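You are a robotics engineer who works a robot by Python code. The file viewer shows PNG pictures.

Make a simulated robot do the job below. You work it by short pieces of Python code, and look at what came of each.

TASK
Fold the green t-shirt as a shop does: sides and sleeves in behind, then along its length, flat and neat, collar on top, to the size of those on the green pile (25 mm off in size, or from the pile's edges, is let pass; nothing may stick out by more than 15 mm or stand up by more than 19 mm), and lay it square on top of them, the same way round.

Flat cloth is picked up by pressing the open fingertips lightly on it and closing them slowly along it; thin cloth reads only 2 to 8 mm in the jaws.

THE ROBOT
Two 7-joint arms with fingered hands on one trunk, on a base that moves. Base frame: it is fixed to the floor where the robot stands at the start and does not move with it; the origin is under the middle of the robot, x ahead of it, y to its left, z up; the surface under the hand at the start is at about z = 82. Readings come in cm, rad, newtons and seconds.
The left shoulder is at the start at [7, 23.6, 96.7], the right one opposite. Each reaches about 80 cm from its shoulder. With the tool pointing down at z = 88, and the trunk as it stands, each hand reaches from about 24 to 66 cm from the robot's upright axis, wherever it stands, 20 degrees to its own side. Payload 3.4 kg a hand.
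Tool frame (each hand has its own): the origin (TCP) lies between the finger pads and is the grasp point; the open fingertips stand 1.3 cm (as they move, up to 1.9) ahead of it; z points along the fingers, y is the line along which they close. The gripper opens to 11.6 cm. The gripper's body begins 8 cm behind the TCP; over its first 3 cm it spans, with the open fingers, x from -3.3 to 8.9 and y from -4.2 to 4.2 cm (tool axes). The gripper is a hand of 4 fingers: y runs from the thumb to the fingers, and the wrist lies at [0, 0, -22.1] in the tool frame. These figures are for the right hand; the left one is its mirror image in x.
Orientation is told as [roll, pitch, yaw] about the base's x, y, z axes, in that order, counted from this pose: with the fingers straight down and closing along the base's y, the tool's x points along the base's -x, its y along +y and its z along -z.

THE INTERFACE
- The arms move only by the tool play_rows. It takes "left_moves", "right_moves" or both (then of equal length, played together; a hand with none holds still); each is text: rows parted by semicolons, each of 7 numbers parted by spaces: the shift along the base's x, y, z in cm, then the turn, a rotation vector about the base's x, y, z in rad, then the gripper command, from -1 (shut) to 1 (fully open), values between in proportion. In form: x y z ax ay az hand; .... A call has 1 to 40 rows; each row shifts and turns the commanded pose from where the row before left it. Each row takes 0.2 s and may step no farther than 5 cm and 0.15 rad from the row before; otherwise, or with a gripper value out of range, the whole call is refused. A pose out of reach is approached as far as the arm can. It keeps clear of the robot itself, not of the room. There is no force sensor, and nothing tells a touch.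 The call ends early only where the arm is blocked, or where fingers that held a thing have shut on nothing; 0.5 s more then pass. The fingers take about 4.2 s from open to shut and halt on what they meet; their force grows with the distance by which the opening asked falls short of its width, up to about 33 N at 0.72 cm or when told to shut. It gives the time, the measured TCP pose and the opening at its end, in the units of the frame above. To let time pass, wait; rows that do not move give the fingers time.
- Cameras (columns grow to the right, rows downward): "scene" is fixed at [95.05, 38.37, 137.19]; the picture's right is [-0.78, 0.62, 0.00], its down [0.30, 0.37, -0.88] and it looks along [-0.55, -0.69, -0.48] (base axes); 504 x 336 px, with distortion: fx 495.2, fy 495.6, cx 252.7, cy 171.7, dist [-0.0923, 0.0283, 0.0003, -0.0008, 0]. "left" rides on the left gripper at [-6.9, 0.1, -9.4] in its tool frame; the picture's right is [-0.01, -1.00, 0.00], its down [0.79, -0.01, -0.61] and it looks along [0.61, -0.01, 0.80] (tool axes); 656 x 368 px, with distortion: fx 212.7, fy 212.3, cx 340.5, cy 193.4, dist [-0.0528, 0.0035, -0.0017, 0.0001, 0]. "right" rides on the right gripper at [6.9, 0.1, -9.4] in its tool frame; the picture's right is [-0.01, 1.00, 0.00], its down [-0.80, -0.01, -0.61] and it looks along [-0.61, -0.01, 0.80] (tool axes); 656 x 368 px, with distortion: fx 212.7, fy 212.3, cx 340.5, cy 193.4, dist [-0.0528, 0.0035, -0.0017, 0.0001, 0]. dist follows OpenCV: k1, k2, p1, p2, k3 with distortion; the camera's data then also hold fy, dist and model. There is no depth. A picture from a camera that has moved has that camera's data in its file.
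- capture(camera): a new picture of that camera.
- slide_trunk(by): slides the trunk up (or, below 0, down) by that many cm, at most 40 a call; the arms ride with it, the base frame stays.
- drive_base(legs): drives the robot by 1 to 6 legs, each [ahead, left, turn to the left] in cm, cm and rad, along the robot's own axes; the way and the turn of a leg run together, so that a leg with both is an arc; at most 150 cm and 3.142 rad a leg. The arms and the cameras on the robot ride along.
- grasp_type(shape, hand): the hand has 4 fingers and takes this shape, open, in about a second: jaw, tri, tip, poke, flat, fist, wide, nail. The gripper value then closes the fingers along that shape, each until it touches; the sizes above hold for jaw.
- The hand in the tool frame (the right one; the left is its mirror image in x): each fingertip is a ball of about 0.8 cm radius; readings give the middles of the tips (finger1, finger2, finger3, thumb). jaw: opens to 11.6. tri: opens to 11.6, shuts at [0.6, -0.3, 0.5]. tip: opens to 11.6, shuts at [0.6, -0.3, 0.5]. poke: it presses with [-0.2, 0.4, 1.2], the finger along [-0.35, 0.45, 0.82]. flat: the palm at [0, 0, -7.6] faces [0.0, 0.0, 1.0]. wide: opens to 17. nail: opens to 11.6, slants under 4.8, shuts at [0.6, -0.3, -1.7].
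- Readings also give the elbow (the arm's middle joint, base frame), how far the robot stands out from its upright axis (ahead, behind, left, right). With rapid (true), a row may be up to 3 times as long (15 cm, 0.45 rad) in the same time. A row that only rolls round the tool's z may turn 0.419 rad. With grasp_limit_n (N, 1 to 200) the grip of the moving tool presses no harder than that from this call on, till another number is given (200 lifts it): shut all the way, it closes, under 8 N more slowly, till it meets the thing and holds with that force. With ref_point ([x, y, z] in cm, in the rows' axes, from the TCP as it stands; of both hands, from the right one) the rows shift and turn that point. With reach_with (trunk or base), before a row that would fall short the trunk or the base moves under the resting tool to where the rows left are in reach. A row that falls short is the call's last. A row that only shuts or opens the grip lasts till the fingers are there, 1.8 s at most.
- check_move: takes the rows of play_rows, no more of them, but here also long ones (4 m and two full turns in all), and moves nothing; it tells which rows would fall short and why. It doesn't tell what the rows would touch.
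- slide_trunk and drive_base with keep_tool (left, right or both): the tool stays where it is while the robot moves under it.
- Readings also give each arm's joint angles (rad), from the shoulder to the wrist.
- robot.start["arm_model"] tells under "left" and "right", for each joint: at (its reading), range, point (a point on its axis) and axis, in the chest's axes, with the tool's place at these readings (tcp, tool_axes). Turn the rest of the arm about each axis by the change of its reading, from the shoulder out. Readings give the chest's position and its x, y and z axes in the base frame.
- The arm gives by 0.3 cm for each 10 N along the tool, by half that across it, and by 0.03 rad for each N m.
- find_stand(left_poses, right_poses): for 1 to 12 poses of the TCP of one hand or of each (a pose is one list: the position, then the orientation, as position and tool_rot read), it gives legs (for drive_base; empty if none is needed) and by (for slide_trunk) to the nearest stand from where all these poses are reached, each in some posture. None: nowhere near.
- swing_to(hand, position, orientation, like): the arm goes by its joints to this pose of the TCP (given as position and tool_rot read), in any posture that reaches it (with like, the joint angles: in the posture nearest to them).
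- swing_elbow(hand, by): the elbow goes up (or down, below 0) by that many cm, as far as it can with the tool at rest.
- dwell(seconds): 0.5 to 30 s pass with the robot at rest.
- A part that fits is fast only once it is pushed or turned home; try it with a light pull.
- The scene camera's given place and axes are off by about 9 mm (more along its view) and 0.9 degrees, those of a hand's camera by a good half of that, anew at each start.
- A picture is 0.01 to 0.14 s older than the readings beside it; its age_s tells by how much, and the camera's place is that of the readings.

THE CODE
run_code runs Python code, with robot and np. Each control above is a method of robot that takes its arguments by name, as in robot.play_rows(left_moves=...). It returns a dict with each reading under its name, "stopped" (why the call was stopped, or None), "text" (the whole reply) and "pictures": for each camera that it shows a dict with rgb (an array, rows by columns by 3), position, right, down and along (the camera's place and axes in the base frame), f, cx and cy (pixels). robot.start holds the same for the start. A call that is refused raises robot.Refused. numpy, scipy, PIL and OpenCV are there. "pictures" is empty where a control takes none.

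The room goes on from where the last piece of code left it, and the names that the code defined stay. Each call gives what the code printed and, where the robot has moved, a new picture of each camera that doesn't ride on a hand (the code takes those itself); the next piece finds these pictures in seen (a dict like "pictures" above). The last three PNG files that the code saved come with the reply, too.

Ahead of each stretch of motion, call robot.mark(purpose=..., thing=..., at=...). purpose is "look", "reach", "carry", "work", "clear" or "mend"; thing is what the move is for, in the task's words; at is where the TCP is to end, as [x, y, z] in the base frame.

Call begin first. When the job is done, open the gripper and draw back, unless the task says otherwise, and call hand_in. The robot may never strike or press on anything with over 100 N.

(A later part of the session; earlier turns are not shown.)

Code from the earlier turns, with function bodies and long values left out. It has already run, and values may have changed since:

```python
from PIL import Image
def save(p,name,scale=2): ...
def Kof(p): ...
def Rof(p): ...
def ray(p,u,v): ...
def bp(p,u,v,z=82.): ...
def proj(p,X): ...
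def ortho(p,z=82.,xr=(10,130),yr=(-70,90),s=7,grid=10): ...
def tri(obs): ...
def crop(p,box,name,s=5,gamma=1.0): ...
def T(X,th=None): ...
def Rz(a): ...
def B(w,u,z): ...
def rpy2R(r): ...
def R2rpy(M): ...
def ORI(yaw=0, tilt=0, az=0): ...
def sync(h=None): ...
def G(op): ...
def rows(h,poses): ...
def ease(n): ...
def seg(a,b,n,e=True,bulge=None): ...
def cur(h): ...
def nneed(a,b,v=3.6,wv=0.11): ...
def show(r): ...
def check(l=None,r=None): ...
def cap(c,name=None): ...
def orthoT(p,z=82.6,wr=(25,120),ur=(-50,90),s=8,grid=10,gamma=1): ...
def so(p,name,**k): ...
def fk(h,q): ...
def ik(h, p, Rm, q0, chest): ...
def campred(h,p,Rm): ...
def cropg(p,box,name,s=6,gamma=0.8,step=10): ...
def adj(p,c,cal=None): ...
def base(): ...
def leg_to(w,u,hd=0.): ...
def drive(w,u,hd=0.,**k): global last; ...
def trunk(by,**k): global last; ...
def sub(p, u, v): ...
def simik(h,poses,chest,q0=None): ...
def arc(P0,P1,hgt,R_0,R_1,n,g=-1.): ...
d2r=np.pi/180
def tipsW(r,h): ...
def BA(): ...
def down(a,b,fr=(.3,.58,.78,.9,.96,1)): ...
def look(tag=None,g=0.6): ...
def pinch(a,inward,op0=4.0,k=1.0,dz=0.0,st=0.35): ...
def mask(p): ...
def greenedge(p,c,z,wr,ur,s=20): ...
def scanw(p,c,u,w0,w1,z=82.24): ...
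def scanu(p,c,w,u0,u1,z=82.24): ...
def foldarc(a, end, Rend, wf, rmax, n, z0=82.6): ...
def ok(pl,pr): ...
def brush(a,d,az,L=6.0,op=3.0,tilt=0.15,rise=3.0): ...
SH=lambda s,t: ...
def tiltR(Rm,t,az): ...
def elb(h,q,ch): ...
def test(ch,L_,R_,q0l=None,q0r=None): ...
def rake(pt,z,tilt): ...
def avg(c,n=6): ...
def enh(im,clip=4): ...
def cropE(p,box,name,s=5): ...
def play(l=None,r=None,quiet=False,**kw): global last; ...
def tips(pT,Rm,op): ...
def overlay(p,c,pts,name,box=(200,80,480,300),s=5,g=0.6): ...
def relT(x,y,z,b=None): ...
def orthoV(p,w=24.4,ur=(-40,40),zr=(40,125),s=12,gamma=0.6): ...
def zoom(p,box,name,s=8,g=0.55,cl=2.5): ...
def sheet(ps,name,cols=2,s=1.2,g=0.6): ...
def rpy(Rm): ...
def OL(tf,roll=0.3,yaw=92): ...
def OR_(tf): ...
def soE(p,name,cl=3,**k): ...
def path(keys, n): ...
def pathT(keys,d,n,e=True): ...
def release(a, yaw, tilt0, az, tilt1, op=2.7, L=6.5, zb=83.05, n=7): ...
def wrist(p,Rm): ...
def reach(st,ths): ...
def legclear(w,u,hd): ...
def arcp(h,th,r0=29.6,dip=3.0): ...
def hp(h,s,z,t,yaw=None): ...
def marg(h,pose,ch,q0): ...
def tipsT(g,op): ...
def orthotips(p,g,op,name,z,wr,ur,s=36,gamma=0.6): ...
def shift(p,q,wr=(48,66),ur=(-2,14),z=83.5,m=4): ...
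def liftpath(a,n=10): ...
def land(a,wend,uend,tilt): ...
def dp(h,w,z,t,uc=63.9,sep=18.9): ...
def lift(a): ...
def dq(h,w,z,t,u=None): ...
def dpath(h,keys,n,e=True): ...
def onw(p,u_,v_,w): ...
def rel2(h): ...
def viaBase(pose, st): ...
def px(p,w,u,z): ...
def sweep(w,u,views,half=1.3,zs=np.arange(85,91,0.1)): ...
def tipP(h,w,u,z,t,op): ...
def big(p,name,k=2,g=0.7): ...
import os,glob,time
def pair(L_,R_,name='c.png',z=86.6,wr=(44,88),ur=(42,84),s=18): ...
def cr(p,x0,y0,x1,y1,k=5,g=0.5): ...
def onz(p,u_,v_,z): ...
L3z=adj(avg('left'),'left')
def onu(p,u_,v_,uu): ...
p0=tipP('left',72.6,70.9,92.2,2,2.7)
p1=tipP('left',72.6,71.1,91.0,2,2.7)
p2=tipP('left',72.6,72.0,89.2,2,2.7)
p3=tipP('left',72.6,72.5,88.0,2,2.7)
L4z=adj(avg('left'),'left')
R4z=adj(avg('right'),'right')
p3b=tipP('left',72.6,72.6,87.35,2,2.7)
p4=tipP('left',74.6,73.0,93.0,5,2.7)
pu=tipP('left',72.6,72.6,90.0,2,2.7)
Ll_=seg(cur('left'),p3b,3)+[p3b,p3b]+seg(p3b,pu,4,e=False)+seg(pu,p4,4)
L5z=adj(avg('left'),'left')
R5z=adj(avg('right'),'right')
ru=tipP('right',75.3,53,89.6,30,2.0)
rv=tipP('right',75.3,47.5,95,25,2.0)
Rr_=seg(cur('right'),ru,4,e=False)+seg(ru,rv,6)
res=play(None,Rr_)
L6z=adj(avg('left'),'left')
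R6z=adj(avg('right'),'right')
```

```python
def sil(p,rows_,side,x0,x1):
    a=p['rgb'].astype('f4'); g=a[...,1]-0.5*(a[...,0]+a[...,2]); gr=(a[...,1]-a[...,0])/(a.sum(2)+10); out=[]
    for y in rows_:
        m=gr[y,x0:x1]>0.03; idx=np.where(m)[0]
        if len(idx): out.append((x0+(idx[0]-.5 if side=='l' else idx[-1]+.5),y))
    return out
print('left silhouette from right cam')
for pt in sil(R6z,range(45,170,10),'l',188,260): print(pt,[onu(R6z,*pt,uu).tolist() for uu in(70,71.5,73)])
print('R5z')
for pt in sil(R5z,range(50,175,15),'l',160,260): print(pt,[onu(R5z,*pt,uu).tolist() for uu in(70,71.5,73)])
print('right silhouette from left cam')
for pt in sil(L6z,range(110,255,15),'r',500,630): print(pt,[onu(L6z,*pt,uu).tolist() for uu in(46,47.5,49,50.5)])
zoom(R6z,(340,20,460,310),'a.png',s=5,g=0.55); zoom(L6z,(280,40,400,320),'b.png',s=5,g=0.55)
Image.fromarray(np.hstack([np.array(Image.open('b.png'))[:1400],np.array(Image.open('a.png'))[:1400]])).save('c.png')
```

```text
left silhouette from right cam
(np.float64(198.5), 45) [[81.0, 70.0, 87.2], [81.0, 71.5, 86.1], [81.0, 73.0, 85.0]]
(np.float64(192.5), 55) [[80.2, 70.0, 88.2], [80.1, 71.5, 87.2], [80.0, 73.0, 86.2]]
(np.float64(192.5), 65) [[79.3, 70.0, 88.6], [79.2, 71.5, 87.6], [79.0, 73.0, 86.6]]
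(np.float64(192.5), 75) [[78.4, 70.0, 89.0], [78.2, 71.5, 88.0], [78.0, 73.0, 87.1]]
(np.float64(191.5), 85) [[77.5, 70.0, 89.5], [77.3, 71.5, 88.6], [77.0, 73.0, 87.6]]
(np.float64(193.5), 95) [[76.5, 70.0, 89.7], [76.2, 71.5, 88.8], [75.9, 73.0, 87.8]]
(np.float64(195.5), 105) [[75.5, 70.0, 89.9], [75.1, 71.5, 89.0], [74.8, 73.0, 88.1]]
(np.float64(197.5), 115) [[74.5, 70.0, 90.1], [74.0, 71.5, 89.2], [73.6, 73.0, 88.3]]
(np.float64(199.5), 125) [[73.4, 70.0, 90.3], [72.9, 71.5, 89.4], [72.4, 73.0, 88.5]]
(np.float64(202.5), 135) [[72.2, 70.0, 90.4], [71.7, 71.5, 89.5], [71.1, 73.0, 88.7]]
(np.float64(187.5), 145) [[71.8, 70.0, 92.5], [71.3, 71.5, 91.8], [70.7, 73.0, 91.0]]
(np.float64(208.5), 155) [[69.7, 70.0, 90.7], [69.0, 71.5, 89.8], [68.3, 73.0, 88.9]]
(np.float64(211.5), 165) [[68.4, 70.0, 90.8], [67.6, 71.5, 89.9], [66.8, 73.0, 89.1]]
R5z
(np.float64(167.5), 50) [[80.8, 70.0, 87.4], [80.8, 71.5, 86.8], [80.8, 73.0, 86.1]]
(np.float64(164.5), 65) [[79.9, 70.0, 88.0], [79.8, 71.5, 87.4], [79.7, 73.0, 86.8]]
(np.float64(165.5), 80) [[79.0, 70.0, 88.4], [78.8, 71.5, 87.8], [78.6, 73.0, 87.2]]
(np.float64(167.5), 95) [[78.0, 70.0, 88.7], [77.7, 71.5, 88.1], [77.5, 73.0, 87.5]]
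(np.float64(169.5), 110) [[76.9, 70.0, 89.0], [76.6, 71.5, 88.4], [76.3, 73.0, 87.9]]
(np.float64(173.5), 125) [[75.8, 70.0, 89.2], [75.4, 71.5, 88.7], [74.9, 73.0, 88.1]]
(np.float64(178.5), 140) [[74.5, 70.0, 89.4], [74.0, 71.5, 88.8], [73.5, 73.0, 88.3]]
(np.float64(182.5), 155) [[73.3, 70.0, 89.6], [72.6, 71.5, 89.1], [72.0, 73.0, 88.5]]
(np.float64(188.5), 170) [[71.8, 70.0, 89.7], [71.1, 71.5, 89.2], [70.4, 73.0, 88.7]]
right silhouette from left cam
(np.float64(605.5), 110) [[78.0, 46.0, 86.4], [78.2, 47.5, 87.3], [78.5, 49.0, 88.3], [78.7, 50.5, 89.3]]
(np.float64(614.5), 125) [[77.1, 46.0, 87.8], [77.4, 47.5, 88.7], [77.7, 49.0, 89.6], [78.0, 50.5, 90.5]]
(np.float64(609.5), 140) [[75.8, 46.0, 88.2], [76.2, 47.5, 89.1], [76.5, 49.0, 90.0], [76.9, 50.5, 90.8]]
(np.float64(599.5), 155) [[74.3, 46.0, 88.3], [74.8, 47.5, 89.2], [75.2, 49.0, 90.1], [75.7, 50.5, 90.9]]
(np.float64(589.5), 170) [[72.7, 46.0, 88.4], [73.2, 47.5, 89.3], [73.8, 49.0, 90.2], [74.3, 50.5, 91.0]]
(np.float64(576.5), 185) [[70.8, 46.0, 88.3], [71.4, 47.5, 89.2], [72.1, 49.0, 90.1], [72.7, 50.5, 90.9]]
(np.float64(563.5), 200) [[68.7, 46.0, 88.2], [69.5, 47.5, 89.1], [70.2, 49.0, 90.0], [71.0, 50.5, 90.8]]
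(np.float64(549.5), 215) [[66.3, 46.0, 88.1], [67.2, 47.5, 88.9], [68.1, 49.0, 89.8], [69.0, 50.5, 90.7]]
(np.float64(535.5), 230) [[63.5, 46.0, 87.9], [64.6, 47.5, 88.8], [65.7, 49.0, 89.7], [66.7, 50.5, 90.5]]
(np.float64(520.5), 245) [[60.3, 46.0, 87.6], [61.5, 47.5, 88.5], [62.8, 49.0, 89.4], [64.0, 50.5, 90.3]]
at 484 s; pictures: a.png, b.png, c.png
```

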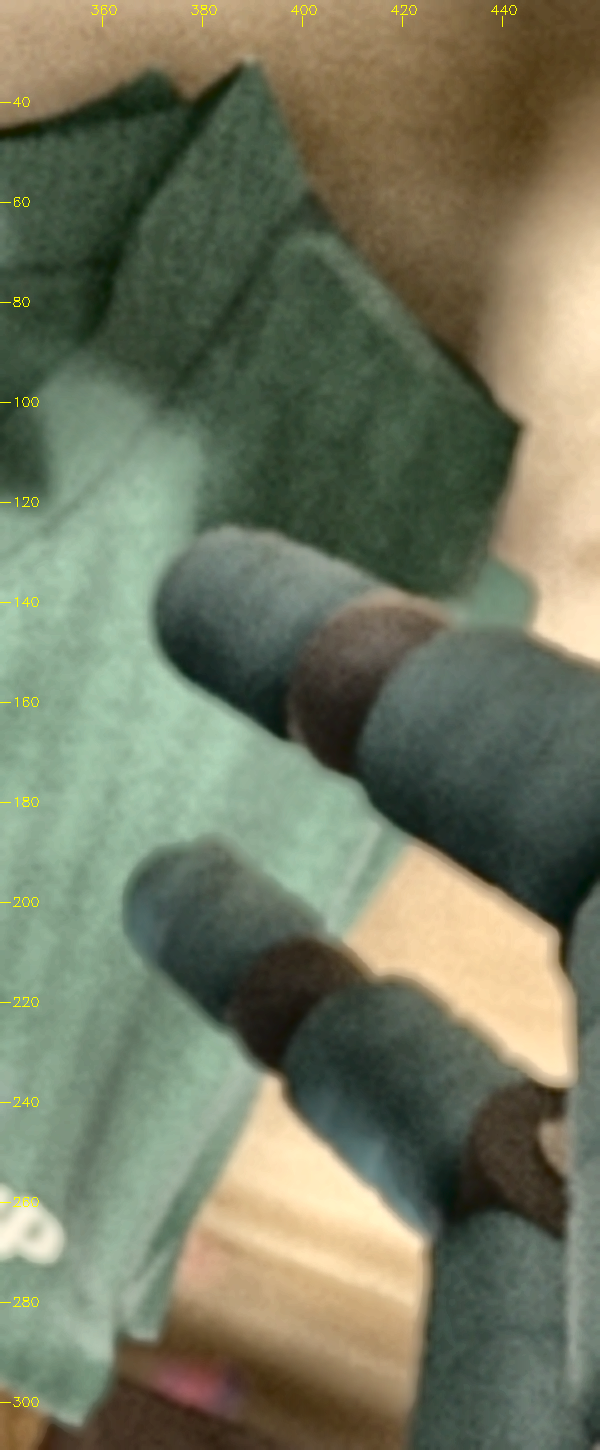

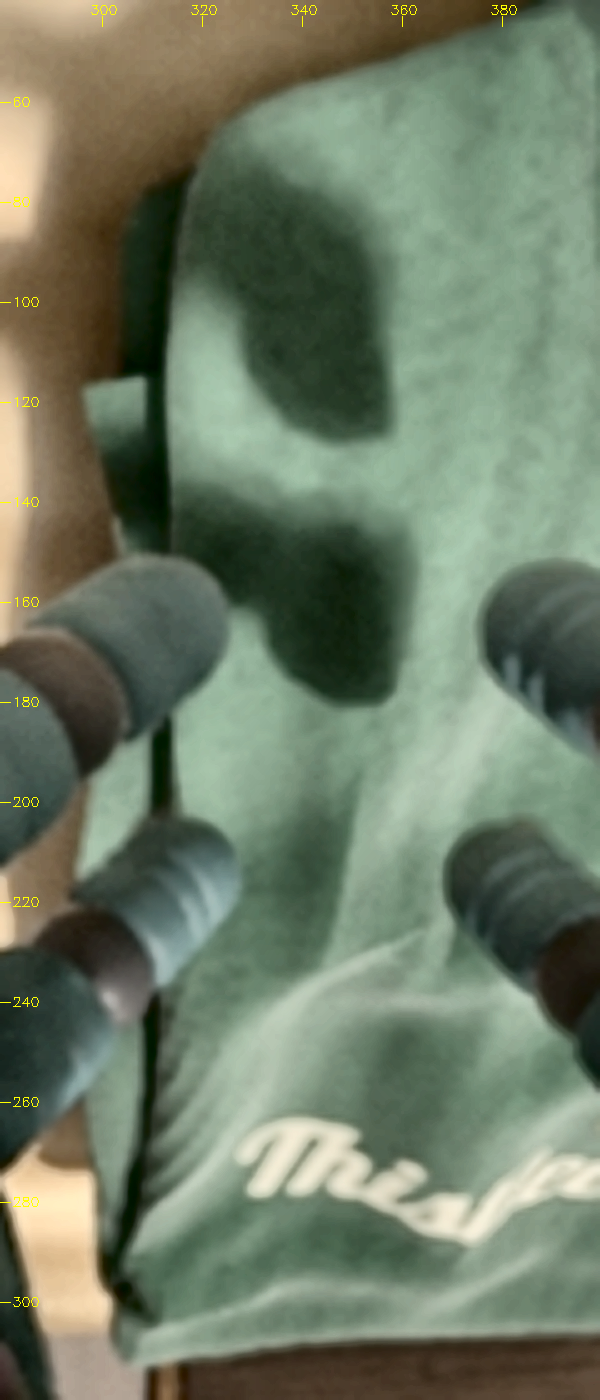

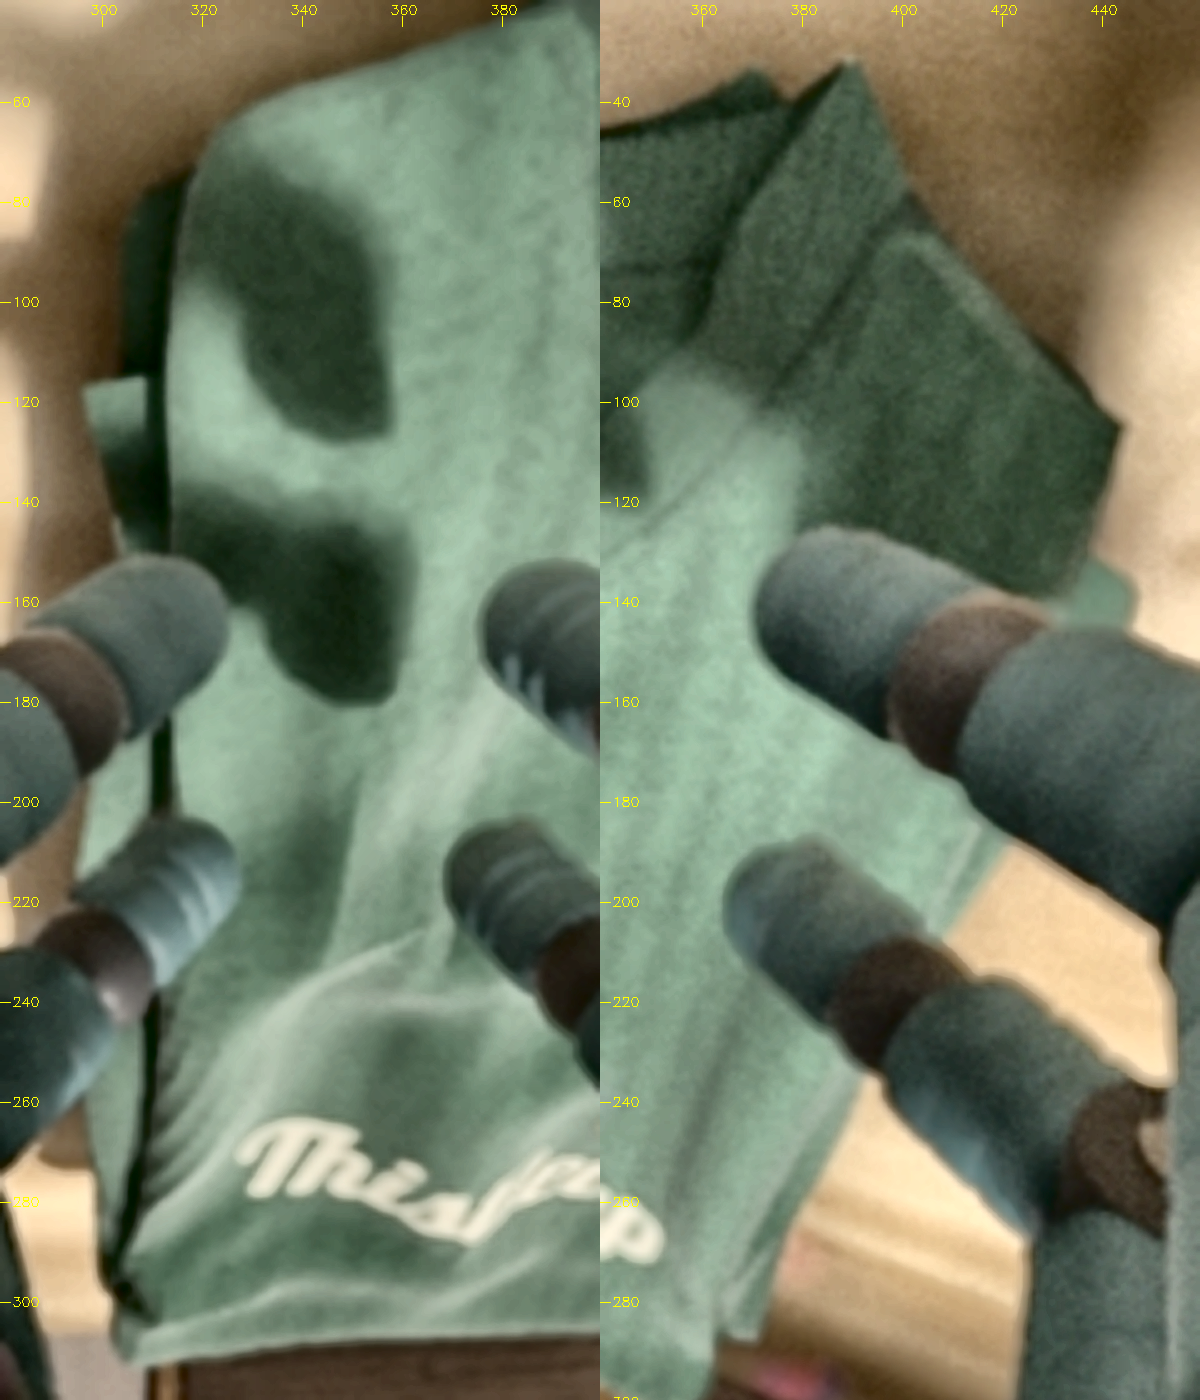

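```python
print(base())
TP=-5.2*d2r
def uu(w,up): return (up+np.sin(TP)*w)/np.cos(TP)
def upr(w,u): return -np.sin(TP)*w+np.cos(TP)*u
def tipQ(h,w,up,z,t,op):
    sg=1 if h=='left' else -1; t*=d2r
    Rm=ORI((0 if h=='left' else np.pi)+TP,t,-sg*np.pi/2+TP); y=op/2+0.8; d=-sg*(y*np.cos(t)-0.5*np.sin(t))
    return (B(w-np.sin(TP)*d,uu(w,up)+np.cos(TP)*d,z+y*np.sin(t)+0.5*np.cos(t)),Rm,G(op))
def wrist(g): return T(g[0]-22.1*g[1][:,2]).round(1)
g=tipQ('left',62.5,81.8,90.5,17,7.5); print([t.round(2) for t in tipsT(g,7.5)],wrist(g),[round(upr(*t[:2]),2) for t in tipsT(g,7.5)])
```

```text
(np.float64(32.331973517886695), np.float64(29.19376112183344), 0.496)
[array([60.61, 76.62, 90.5 ]), array([59.82, 67.96, 93.16]), array([64.39, 76.28, 90.5 ]), array([63.6 , 67.61, 93.16])] [ 62.7  78.7 113.4] [np.float64(81.8), np.float64(73.1), np.float64(81.8), np.float64(73.1)]
at 484 s; pictures: none, as the robot has not moved
```

```python
robot.mark(purpose='mend',thing='green t-shirt: left edge at mid-length',at=list(map(float,g[0])))
drive(20.8,29.0,0.496)
Ll_=seg(cur('left'),g,9); ok(Ll_,None)
res=play(Ll_,None)
L7z=adj(avg('left'),'left'); R7z=adj(avg('right'),'right')
big(L7z,'a.png',g=0.55); big(R7z,'b.png',g=0.55)
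pair(L7z,R7z,z=87.5,wr=(42,76),ur=(42,82),s=20)
print(T(L7z['position']),T(R7z['position']))
```

```text
t 486.1 stopped None base [27.63, 23.34, 0.248] chest z 122.81
  left T [62.77 70.69 93.7 ] cmd [62.77 70.69 93.7 ] rot [-0.087, -0.004, -0.248] open 2.65 q [1.358, 0.518, -1.442, 1.197, -1.667, 1.503, -1.4] elb [ 32.  75. 118.]
  right T [63.47 48.83 96.23] cmd [63.47 48.83 96.23] rot [-0.436, -0.002, 2.889] open 2.14 q [1.141, 0.677, -1.295, 1.936, -1.941, 1.25, 0.131] elb [ 64.   9. 114.]
base T [20.938 29.492  0.5  ]
t 488.6 stopped None base [27.63, 23.34, 0.248] chest z 122.81
  left T [62.08 72.24 92.33] cmd [62.12 72.26 92.31] rot [-0.298, 0.0, -0.34] open 7.57 q [1.304, 0.489, -1.368, 0.955, -1.511, 1.536, -1.728] elb [ 32.  74. 117.]
  right T [63.4  48.81 96.27] cmd [63.47 48.83 96.23] rot [-0.436, 0.0, 2.889] open 2.14 q [1.141, 0.677, -1.295, 1.936, -1.941, 1.25, 0.133] elb [ 64.   9. 114.]
[ 70.12461774  74.97330807 101.53261532] [ 69.49988774  45.05565242 104.70369163]
at 489 s; pictures: scene, a.png, b.png, c.png
```

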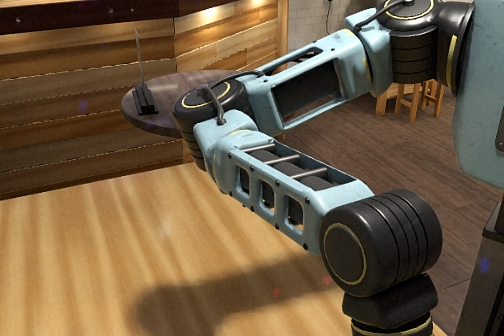

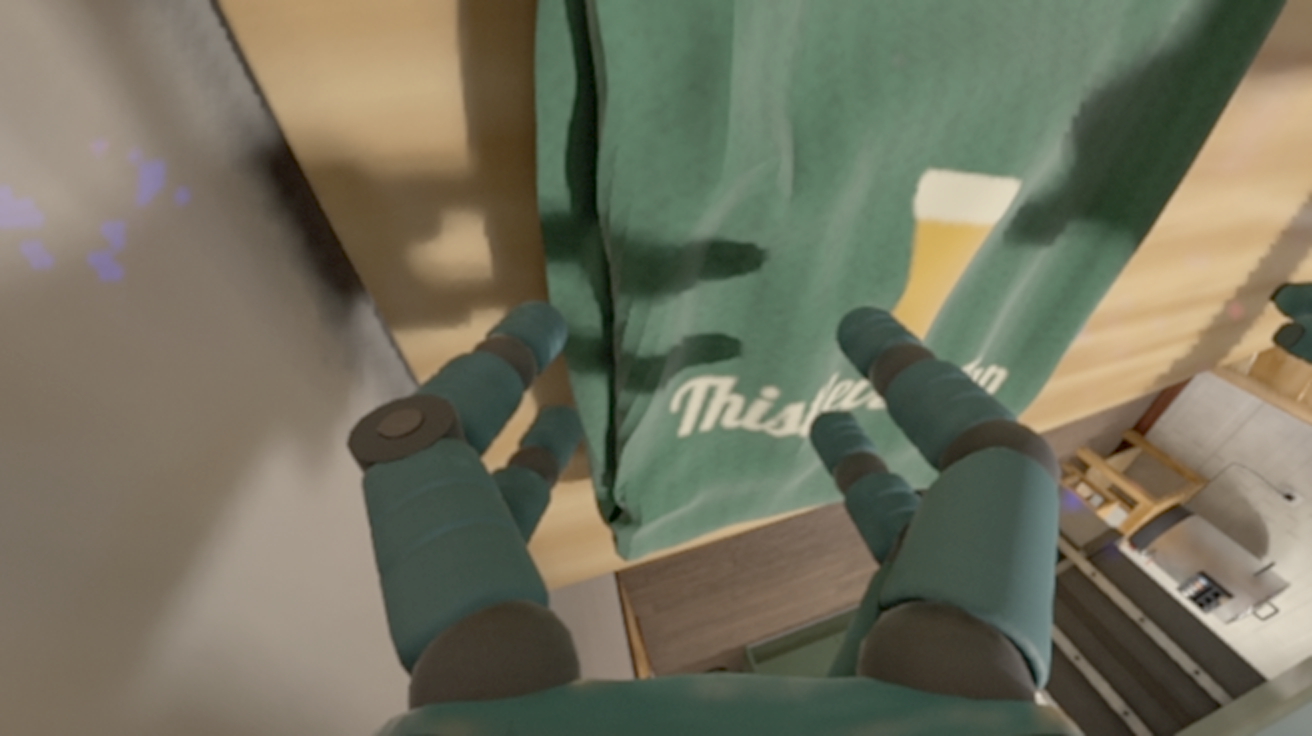

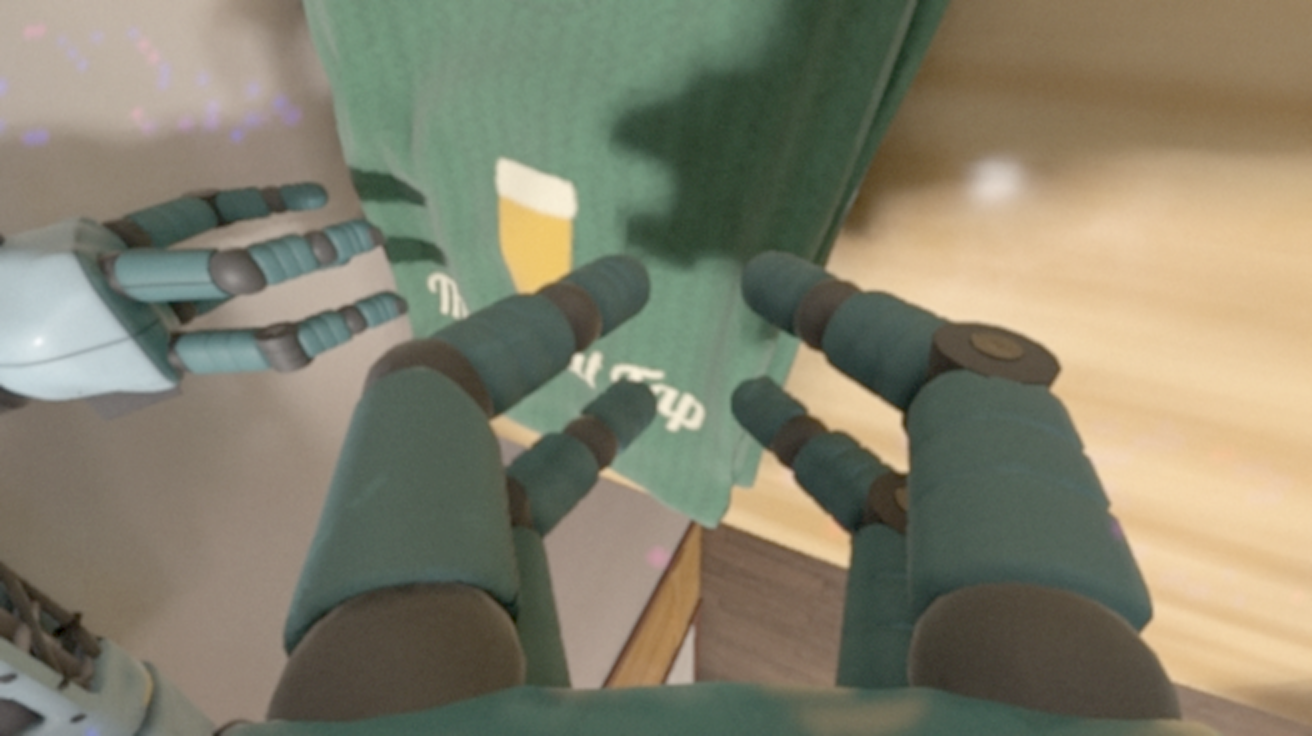

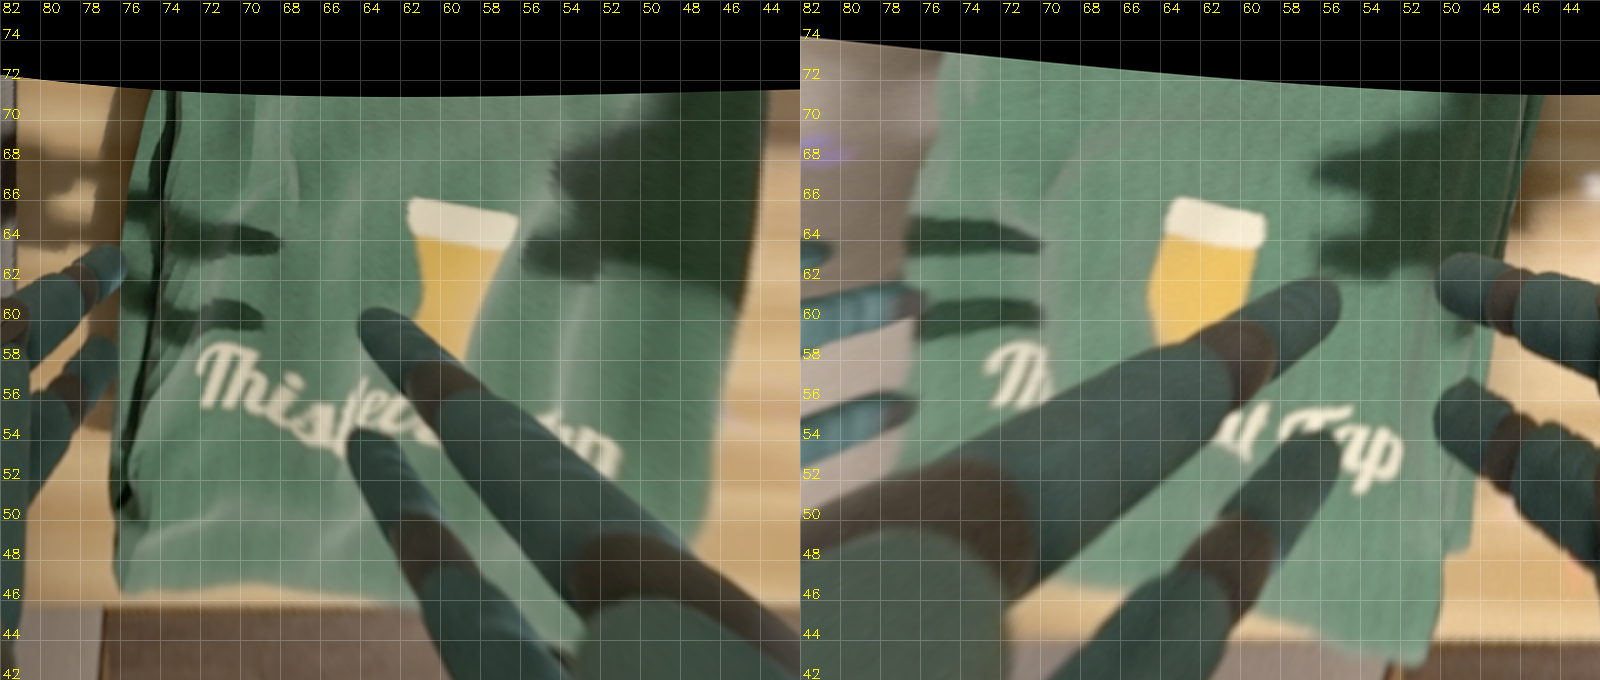

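```python
for nm,(w,u) in dict(T=(57.5,71),foam=(65,60),shadowtip1=(64,69),shadowtip2=(60.3,69.5),shadow_e1=(64.3,73),shadow_e2=(60,73),beer=(60.5,61)).items():
    print(nm,(w,u),sweep(w,u,[L7z,R7z],half=1.5))
for nm,(w,u) in dict(T=(57.5,71),h=(56.5,69),s=(55.5,67),tl=(56,65),foam=(65,60)).items():
    print(nm,(w,u),sweep(w,u,[L6z,L7z],half=1.3))
print('ap',sweep(54,53,[R6z,R7z],half=1.5),sweep(55.5,59,[R6z,R7z],half=1.3))
for pt in sil(R7z,range(5,170,12),'l',140,260): print(pt,[onu(R7z,*pt,x).tolist() for x in(72,73,74)])
for pt in sil(L7z,range(5,200,15),'r',480,650): print(pt,[onu(L7z,*pt,x).tolist() for x in(47,48.5,50,51.5)])
zoom(L7z,(255,0,375,290),'a.png',s=5,g=0.55); zoom(R7z,(340,0,480,275),'b.png',s=5,g=0.55)
Image.fromarray(np.hstack([np.array(Image.open('a.png'))[:1370],np.array(Image.open('b.png'))[:1370]])).save('c.png')
os.remove('a.png'); os.remove('b.png')
```

```text
T (57.5, 71) (np.float64(87.6), 0.88)
foam (65, 60) (np.float64(88.8), 0.98)
shadowtip1 (64, 69) (np.float64(88.7), 0.87)
shadowtip2 (60.3, 69.5) (np.float64(87.9), 0.86)
shadow_e1 (64.3, 73) (np.float64(87.3), 0.66)
shadow_e2 (60, 73) (np.float64(85.7), 0.65)
beer (60.5, 61) (np.float64(89.4), 0.68)
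T (57.5, 71) (np.float64(87.7), 0.95)
h (56.5, 69) (np.float64(87.9), 0.93)
s (55.5, 67) (np.float64(89.0), 0.92)
tl (56, 65) (np.float64(86.6), 0.73)
foam (65, 60) (np.float64(90.3), 0.56)
ap (np.float64(87.7), 0.98) (np.float64(88.1), 0.91)
(np.float64(152.5), 5) [[72.7, 72.0, 89.1], [72.8, 73.0, 88.6], [72.9, 74.0, 88.0]]
(np.float64(155.5), 17) [[71.7, 72.0, 89.3], [71.8, 73.0, 88.7], [71.9, 74.0, 88.1]]
(np.float64(159.5), 29) [[70.7, 72.0, 89.3], [70.8, 73.0, 88.7], [70.8, 74.0, 88.2]]
(np.float64(164.5), 41) [[69.7, 72.0, 89.2], [69.7, 73.0, 88.7], [69.7, 74.0, 88.1]]
(np.float64(166.5), 53) [[68.7, 72.0, 89.5], [68.6, 73.0, 88.9], [68.6, 74.0, 88.4]]
(np.float64(168.5), 65) [[67.6, 72.0, 89.8], [67.5, 73.0, 89.2], [67.4, 74.0, 88.7]]
(np.float64(172.5), 77) [[66.4, 72.0, 89.8], [66.3, 73.0, 89.3], [66.2, 74.0, 88.7]]
(np.float64(176.5), 89) [[65.2, 72.0, 89.9], [65.1, 73.0, 89.4], [64.9, 74.0, 88.8]]
(np.float64(139.5), 101) [[65.0, 72.0, 93.9], [64.8, 73.0, 93.5], [64.6, 74.0, 93.1]]
(np.float64(164.5), 113) [[63.3, 72.0, 92.2], [63.0, 73.0, 91.7], [62.8, 74.0, 91.3]]
(np.float64(139.5), 125) [[62.9, 72.0, 95.0], [62.6, 73.0, 94.6], [62.4, 74.0, 94.2]]
(np.float64(139.5), 137) [[61.8, 72.0, 95.5], [61.5, 73.0, 95.2], [61.3, 74.0, 94.8]]
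(np.float64(182.5), 149) [[58.9, 72.0, 92.1], [58.6, 73.0, 91.6], [58.2, 74.0, 91.2]]
(np.float64(149.5), 161) [[59.2, 72.0, 95.8], [58.8, 73.0, 95.5], [58.5, 74.0, 95.2]]
(np.float64(638.5), 5) [[71.0, 47.0, 88.9], [71.0, 48.5, 89.6], [70.9, 50.0, 90.3], [70.9, 51.5, 90.9]]
(np.float64(630.5), 20) [[70.1, 47.0, 88.9], [70.1, 48.5, 89.6], [70.1, 50.0, 90.3], [70.1, 51.5, 90.9]]
(np.float64(621.5), 35) [[69.0, 47.0, 88.8], [69.1, 48.5, 89.5], [69.2, 50.0, 90.2], [69.2, 51.5, 90.9]]
(np.float64(612.5), 50) [[67.9, 47.0, 88.8], [68.1, 48.5, 89.5], [68.2, 50.0, 90.1], [68.3, 51.5, 90.8]]
(np.float64(603.5), 65) [[66.8, 47.0, 88.7], [66.9, 48.5, 89.4], [67.1, 50.0, 90.1], [67.3, 51.5, 90.8]]
(np.float64(594.5), 80) [[65.5, 47.0, 88.6], [65.7, 48.5, 89.3], [66.0, 50.0, 90.0], [66.2, 51.5, 90.7]]
(np.float64(585.5), 95) [[64.1, 47.0, 88.6], [64.5, 48.5, 89.3], [64.8, 50.0, 90.0], [65.1, 51.5, 90.6]]
(np.float64(575.5), 110) [[62.7, 47.0, 88.4], [63.1, 48.5, 89.1], [63.5, 50.0, 89.8], [63.9, 51.5, 90.5]]
(np.float64(565.5), 125) [[61.0, 47.0, 88.3], [61.5, 48.5, 89.0], [62.0, 50.0, 89.7], [62.5, 51.5, 90.4]]
(np.float64(555.5), 140) [[59.3, 47.0, 88.1], [59.9, 48.5, 88.8], [60.4, 50.0, 89.6], [61.0, 51.5, 90.3]]
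(np.float64(649.5), 155) [[61.1, 47.0, 95.2], [61.6, 48.5, 95.6], [62.1, 50.0, 95.9], [62.5, 51.5, 96.2]]
(np.float64(649.5), 170) [[60.0, 47.0, 95.9], [60.6, 48.5, 96.2], [61.1, 50.0, 96.5], [61.6, 51.5, 96.8]]
(np.float64(525.5), 185) [[52.8, 47.0, 87.7], [53.7, 48.5, 88.4], [54.6, 50.0, 89.2], [55.6, 51.5, 89.9]]
at 489 s; pictures: c.png
```

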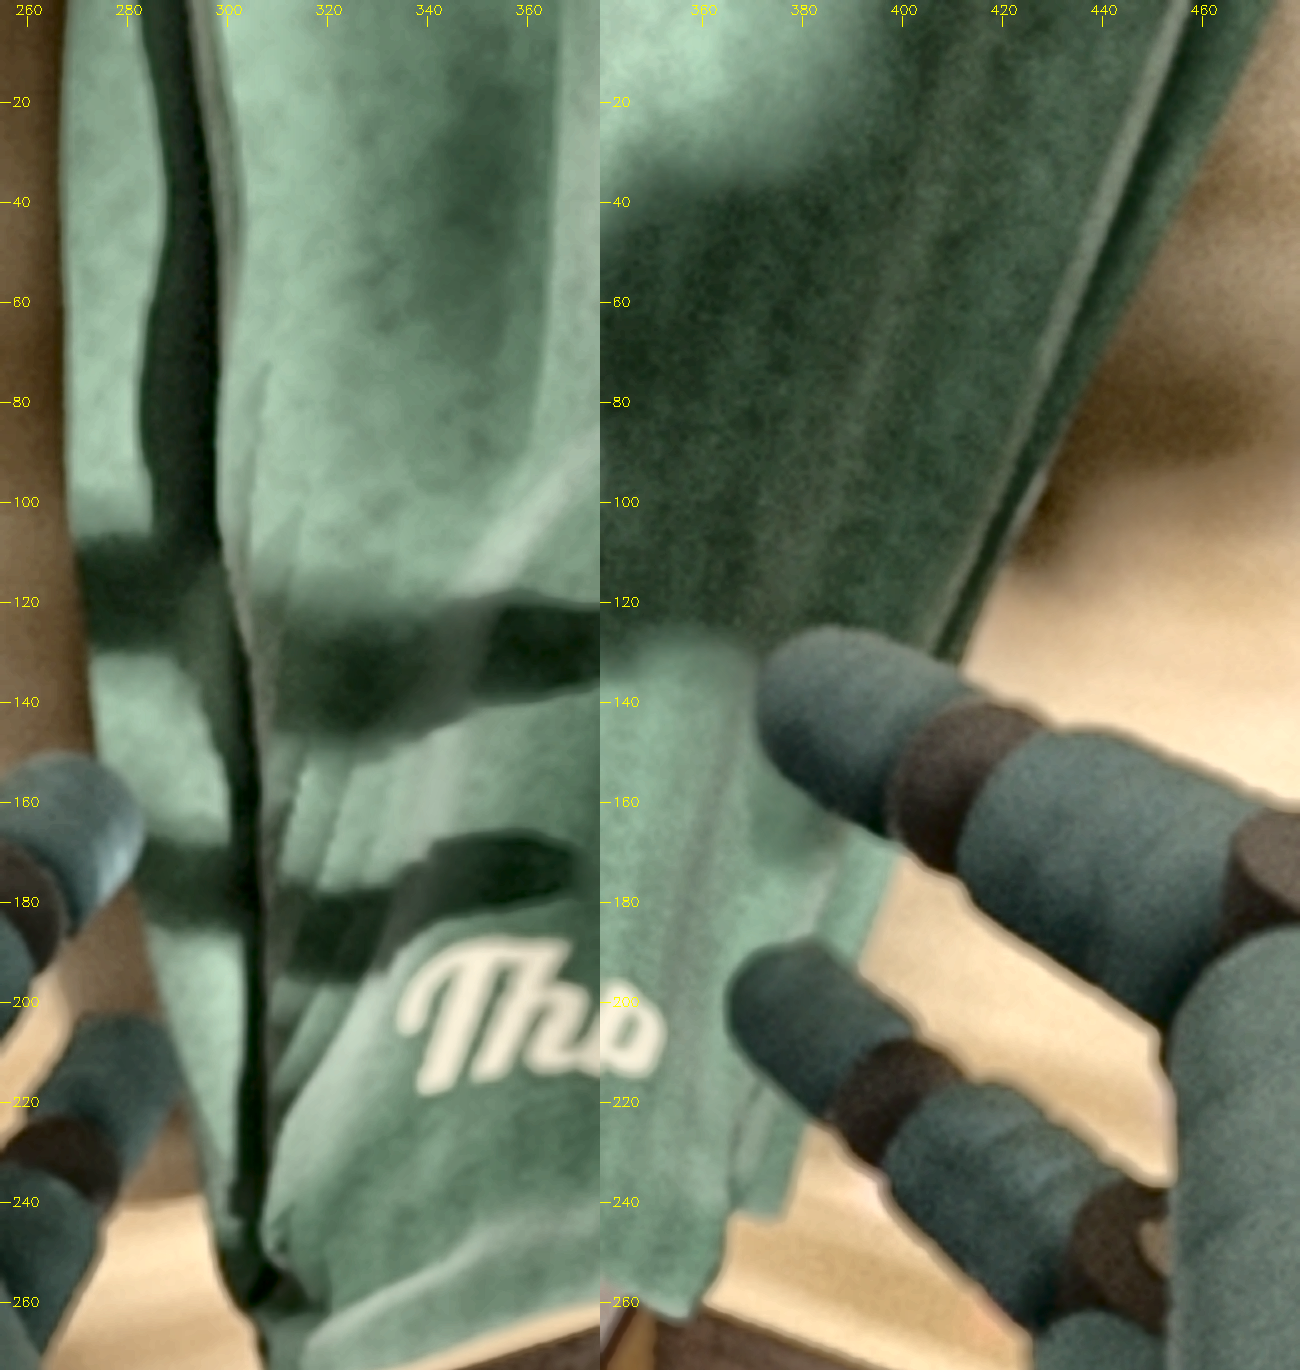

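```python
w0=65.6
q1=tipQ('left',w0,80.9,87.6,18,6.0); q2=tipQ('left',w0,78.6,87.5,22,6.0)
print(wrist(q1),wrist(q2),[t.round(1) for t in tipsT(q2,6.0)])
Ll_=down(cur('left'),q1,fr=(.2,.42,.64,.82,.94,1))+seg(q1,q2,6); ok(Ll_,None)
robot.mark(purpose='mend',thing='green t-shirt: left edge of the top layer',at=list(map(float,q2[0])))
res=play(Ll_,None); print(res['left_fingertips'])
L8z=adj(avg('left'),'left'); R8z=adj(avg('right'),'right')
big(L8z,'a.png',g=0.55); big(R8z,'b.png',g=0.55)
pair(L7z,L8z,z=87,wr=(44,76),ur=(60,82),s=30)
```

```text
[ 65.9  78.6 110.3] [ 66.   77.9 109.9] [array([63.7, 73.1, 87.5]), array([63.1, 66.1, 90.3]), array([67.5, 72.8, 87.5]), array([66.9, 65.8, 90.3])]
t 492.2 stopped None base [27.63, 23.34, 0.248] chest z 122.81
  left T [65.25 69.62 89.5 ] cmd [65.3  69.63 89.39] rot [-0.382, -0.002, -0.342] open 5.92 q [1.286, 0.239, -1.351, 0.555, -1.478, 1.524, -1.894] elb [ 37.  69. 116.]
  right T [63.39 48.8  96.27] cmd [63.47 48.83 96.23] rot [-0.436, 0.0, 2.889] open 2.14 q [1.141, 0.677, -1.295, 1.937, -1.941, 1.25, 0.133] elb [ 64.   9. 114.]
[[-1.92, 3.76, 0.47], [1.92, 3.79, 0.5], [1.94, -3.7, 0.38], [-1.96, -3.82, 0.49]]
at 492 s; pictures: scene, a.png, b.png, c.png
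```

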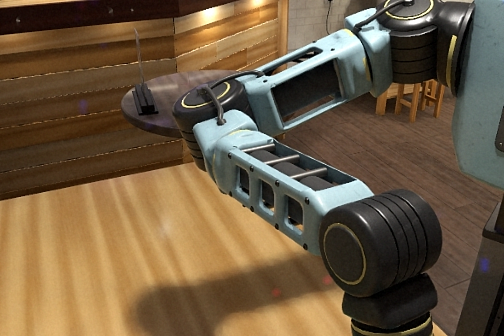

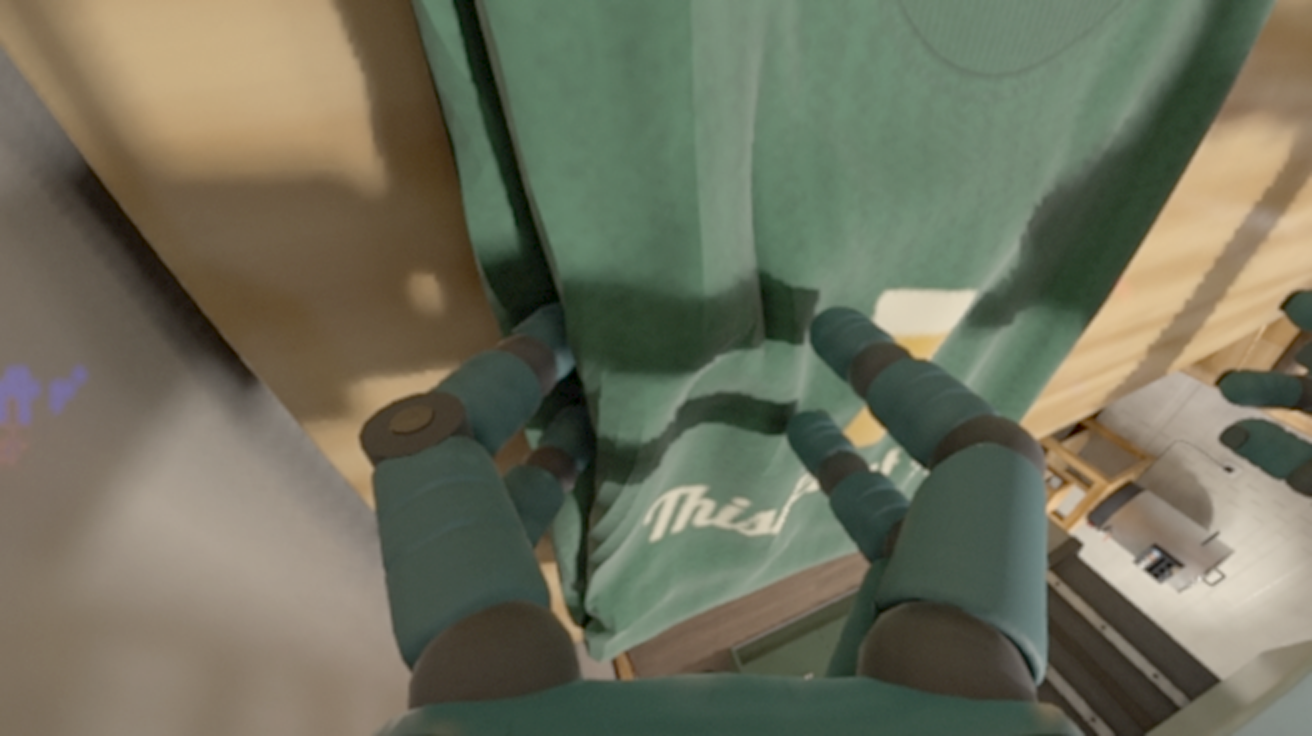

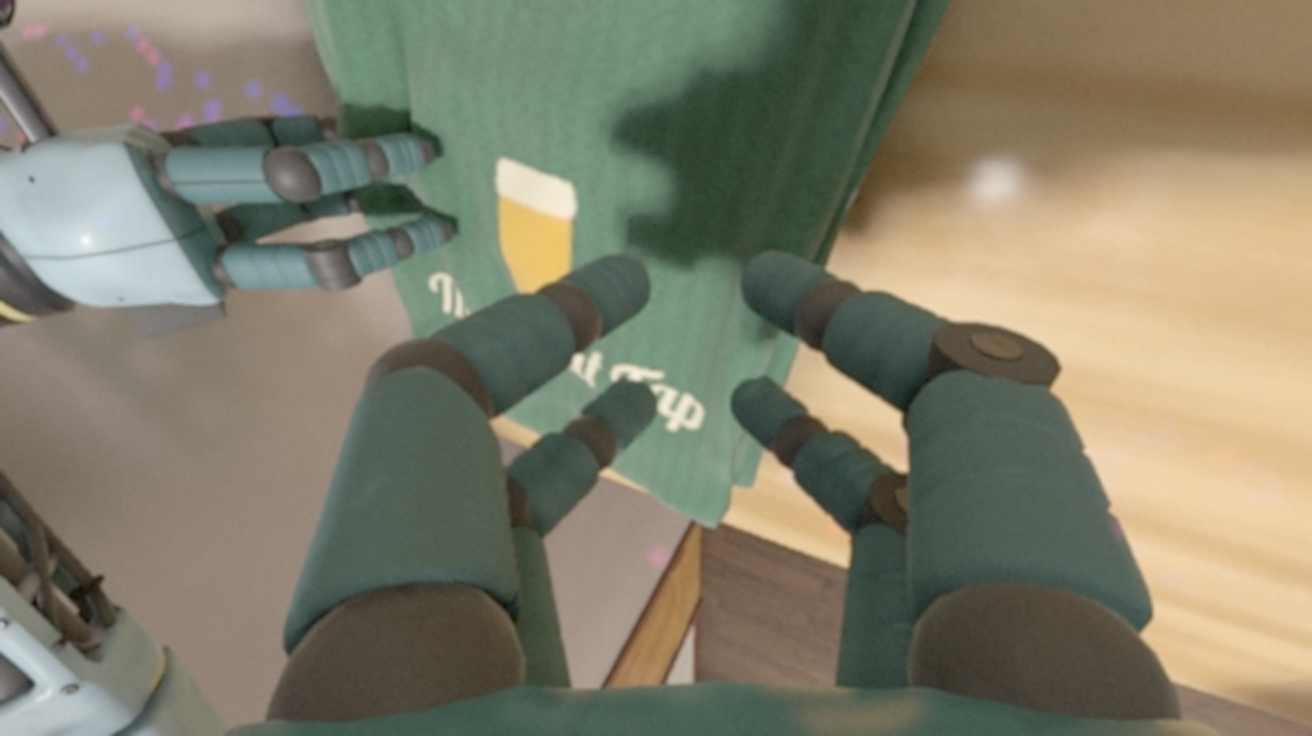

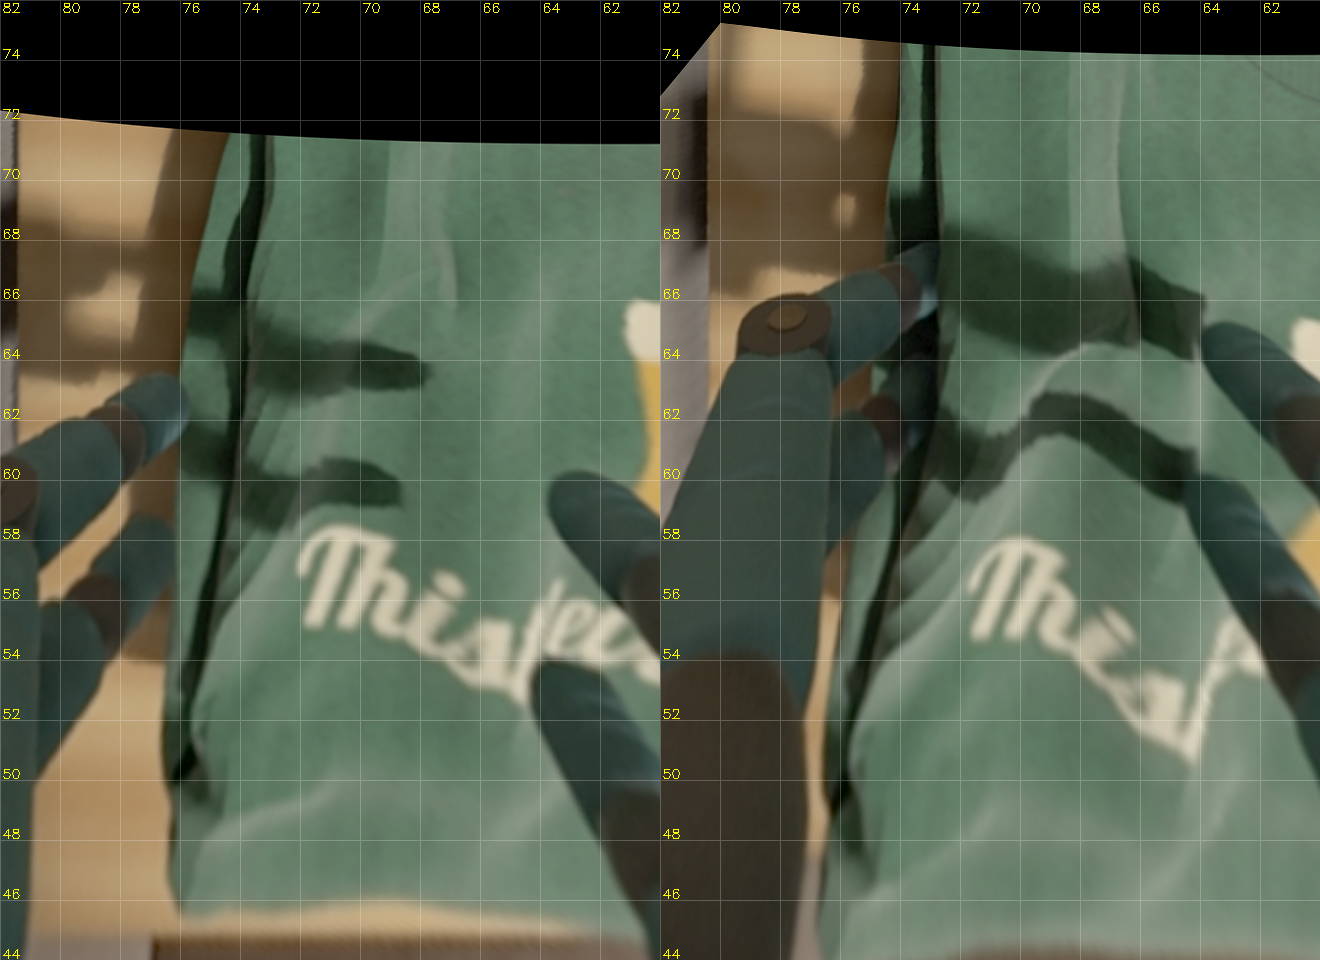

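```python
Ll_=[]
for s in np.arange(1,13)/12:
    Ll_.append(tipQ('left',w0,78.6-1.0*min(1,s*1.25),87.5+1.7*s,22-4*s,6.0-4.7*s))
e=tipQ('left',w0,77.6,89.25,18,0.7); Ll_+=[(e[0],e[1],-1.)]*3
ok(Ll_,None)
robot.mark(purpose='mend',thing='green t-shirt: left edge of the top layer',at=list(map(float,e[0])))
res=play(Ll_,None,grasp_limit_n=10); print(res['left_fingertips'])
L9z=adj(avg('left'),'left'); R9z=adj(avg('right'),'right')
big(L9z,'a.png',g=0.55); big(R9z,'b.png',g=0.55)
pair(L8z,L9z,z=87,wr=(44,76),ur=(60,82),s=30)
```

```text
t 495.9 stopped None base [27.63, 23.34, 0.248] chest z 122.81
  left T [65.38 71.01 90.17] cmd [65.51 71.02 90.08] rot [-0.316, 0.0, -0.342] open 1.39 q [1.309, 0.258, -1.375, 0.59, -1.513, 1.517, -1.869] elb [ 37.  70. 116.]
  right T [63.41 48.79 96.27] cmd [63.47 48.83 96.23] rot [-0.436, 0.0, 2.889] open 2.14 q [1.141, 0.677, -1.295, 1.937, -1.941, 1.25, 0.133] elb [ 64.   9. 114.]
[[-1.9, 0.98, 0.21], [1.91, 0.97, 0.39], [2.02, -1.03, 0.26], [-1.85, -1.18, 0.26]]
at 499 s; pictures: scene, a.png, b.png, c.png
```

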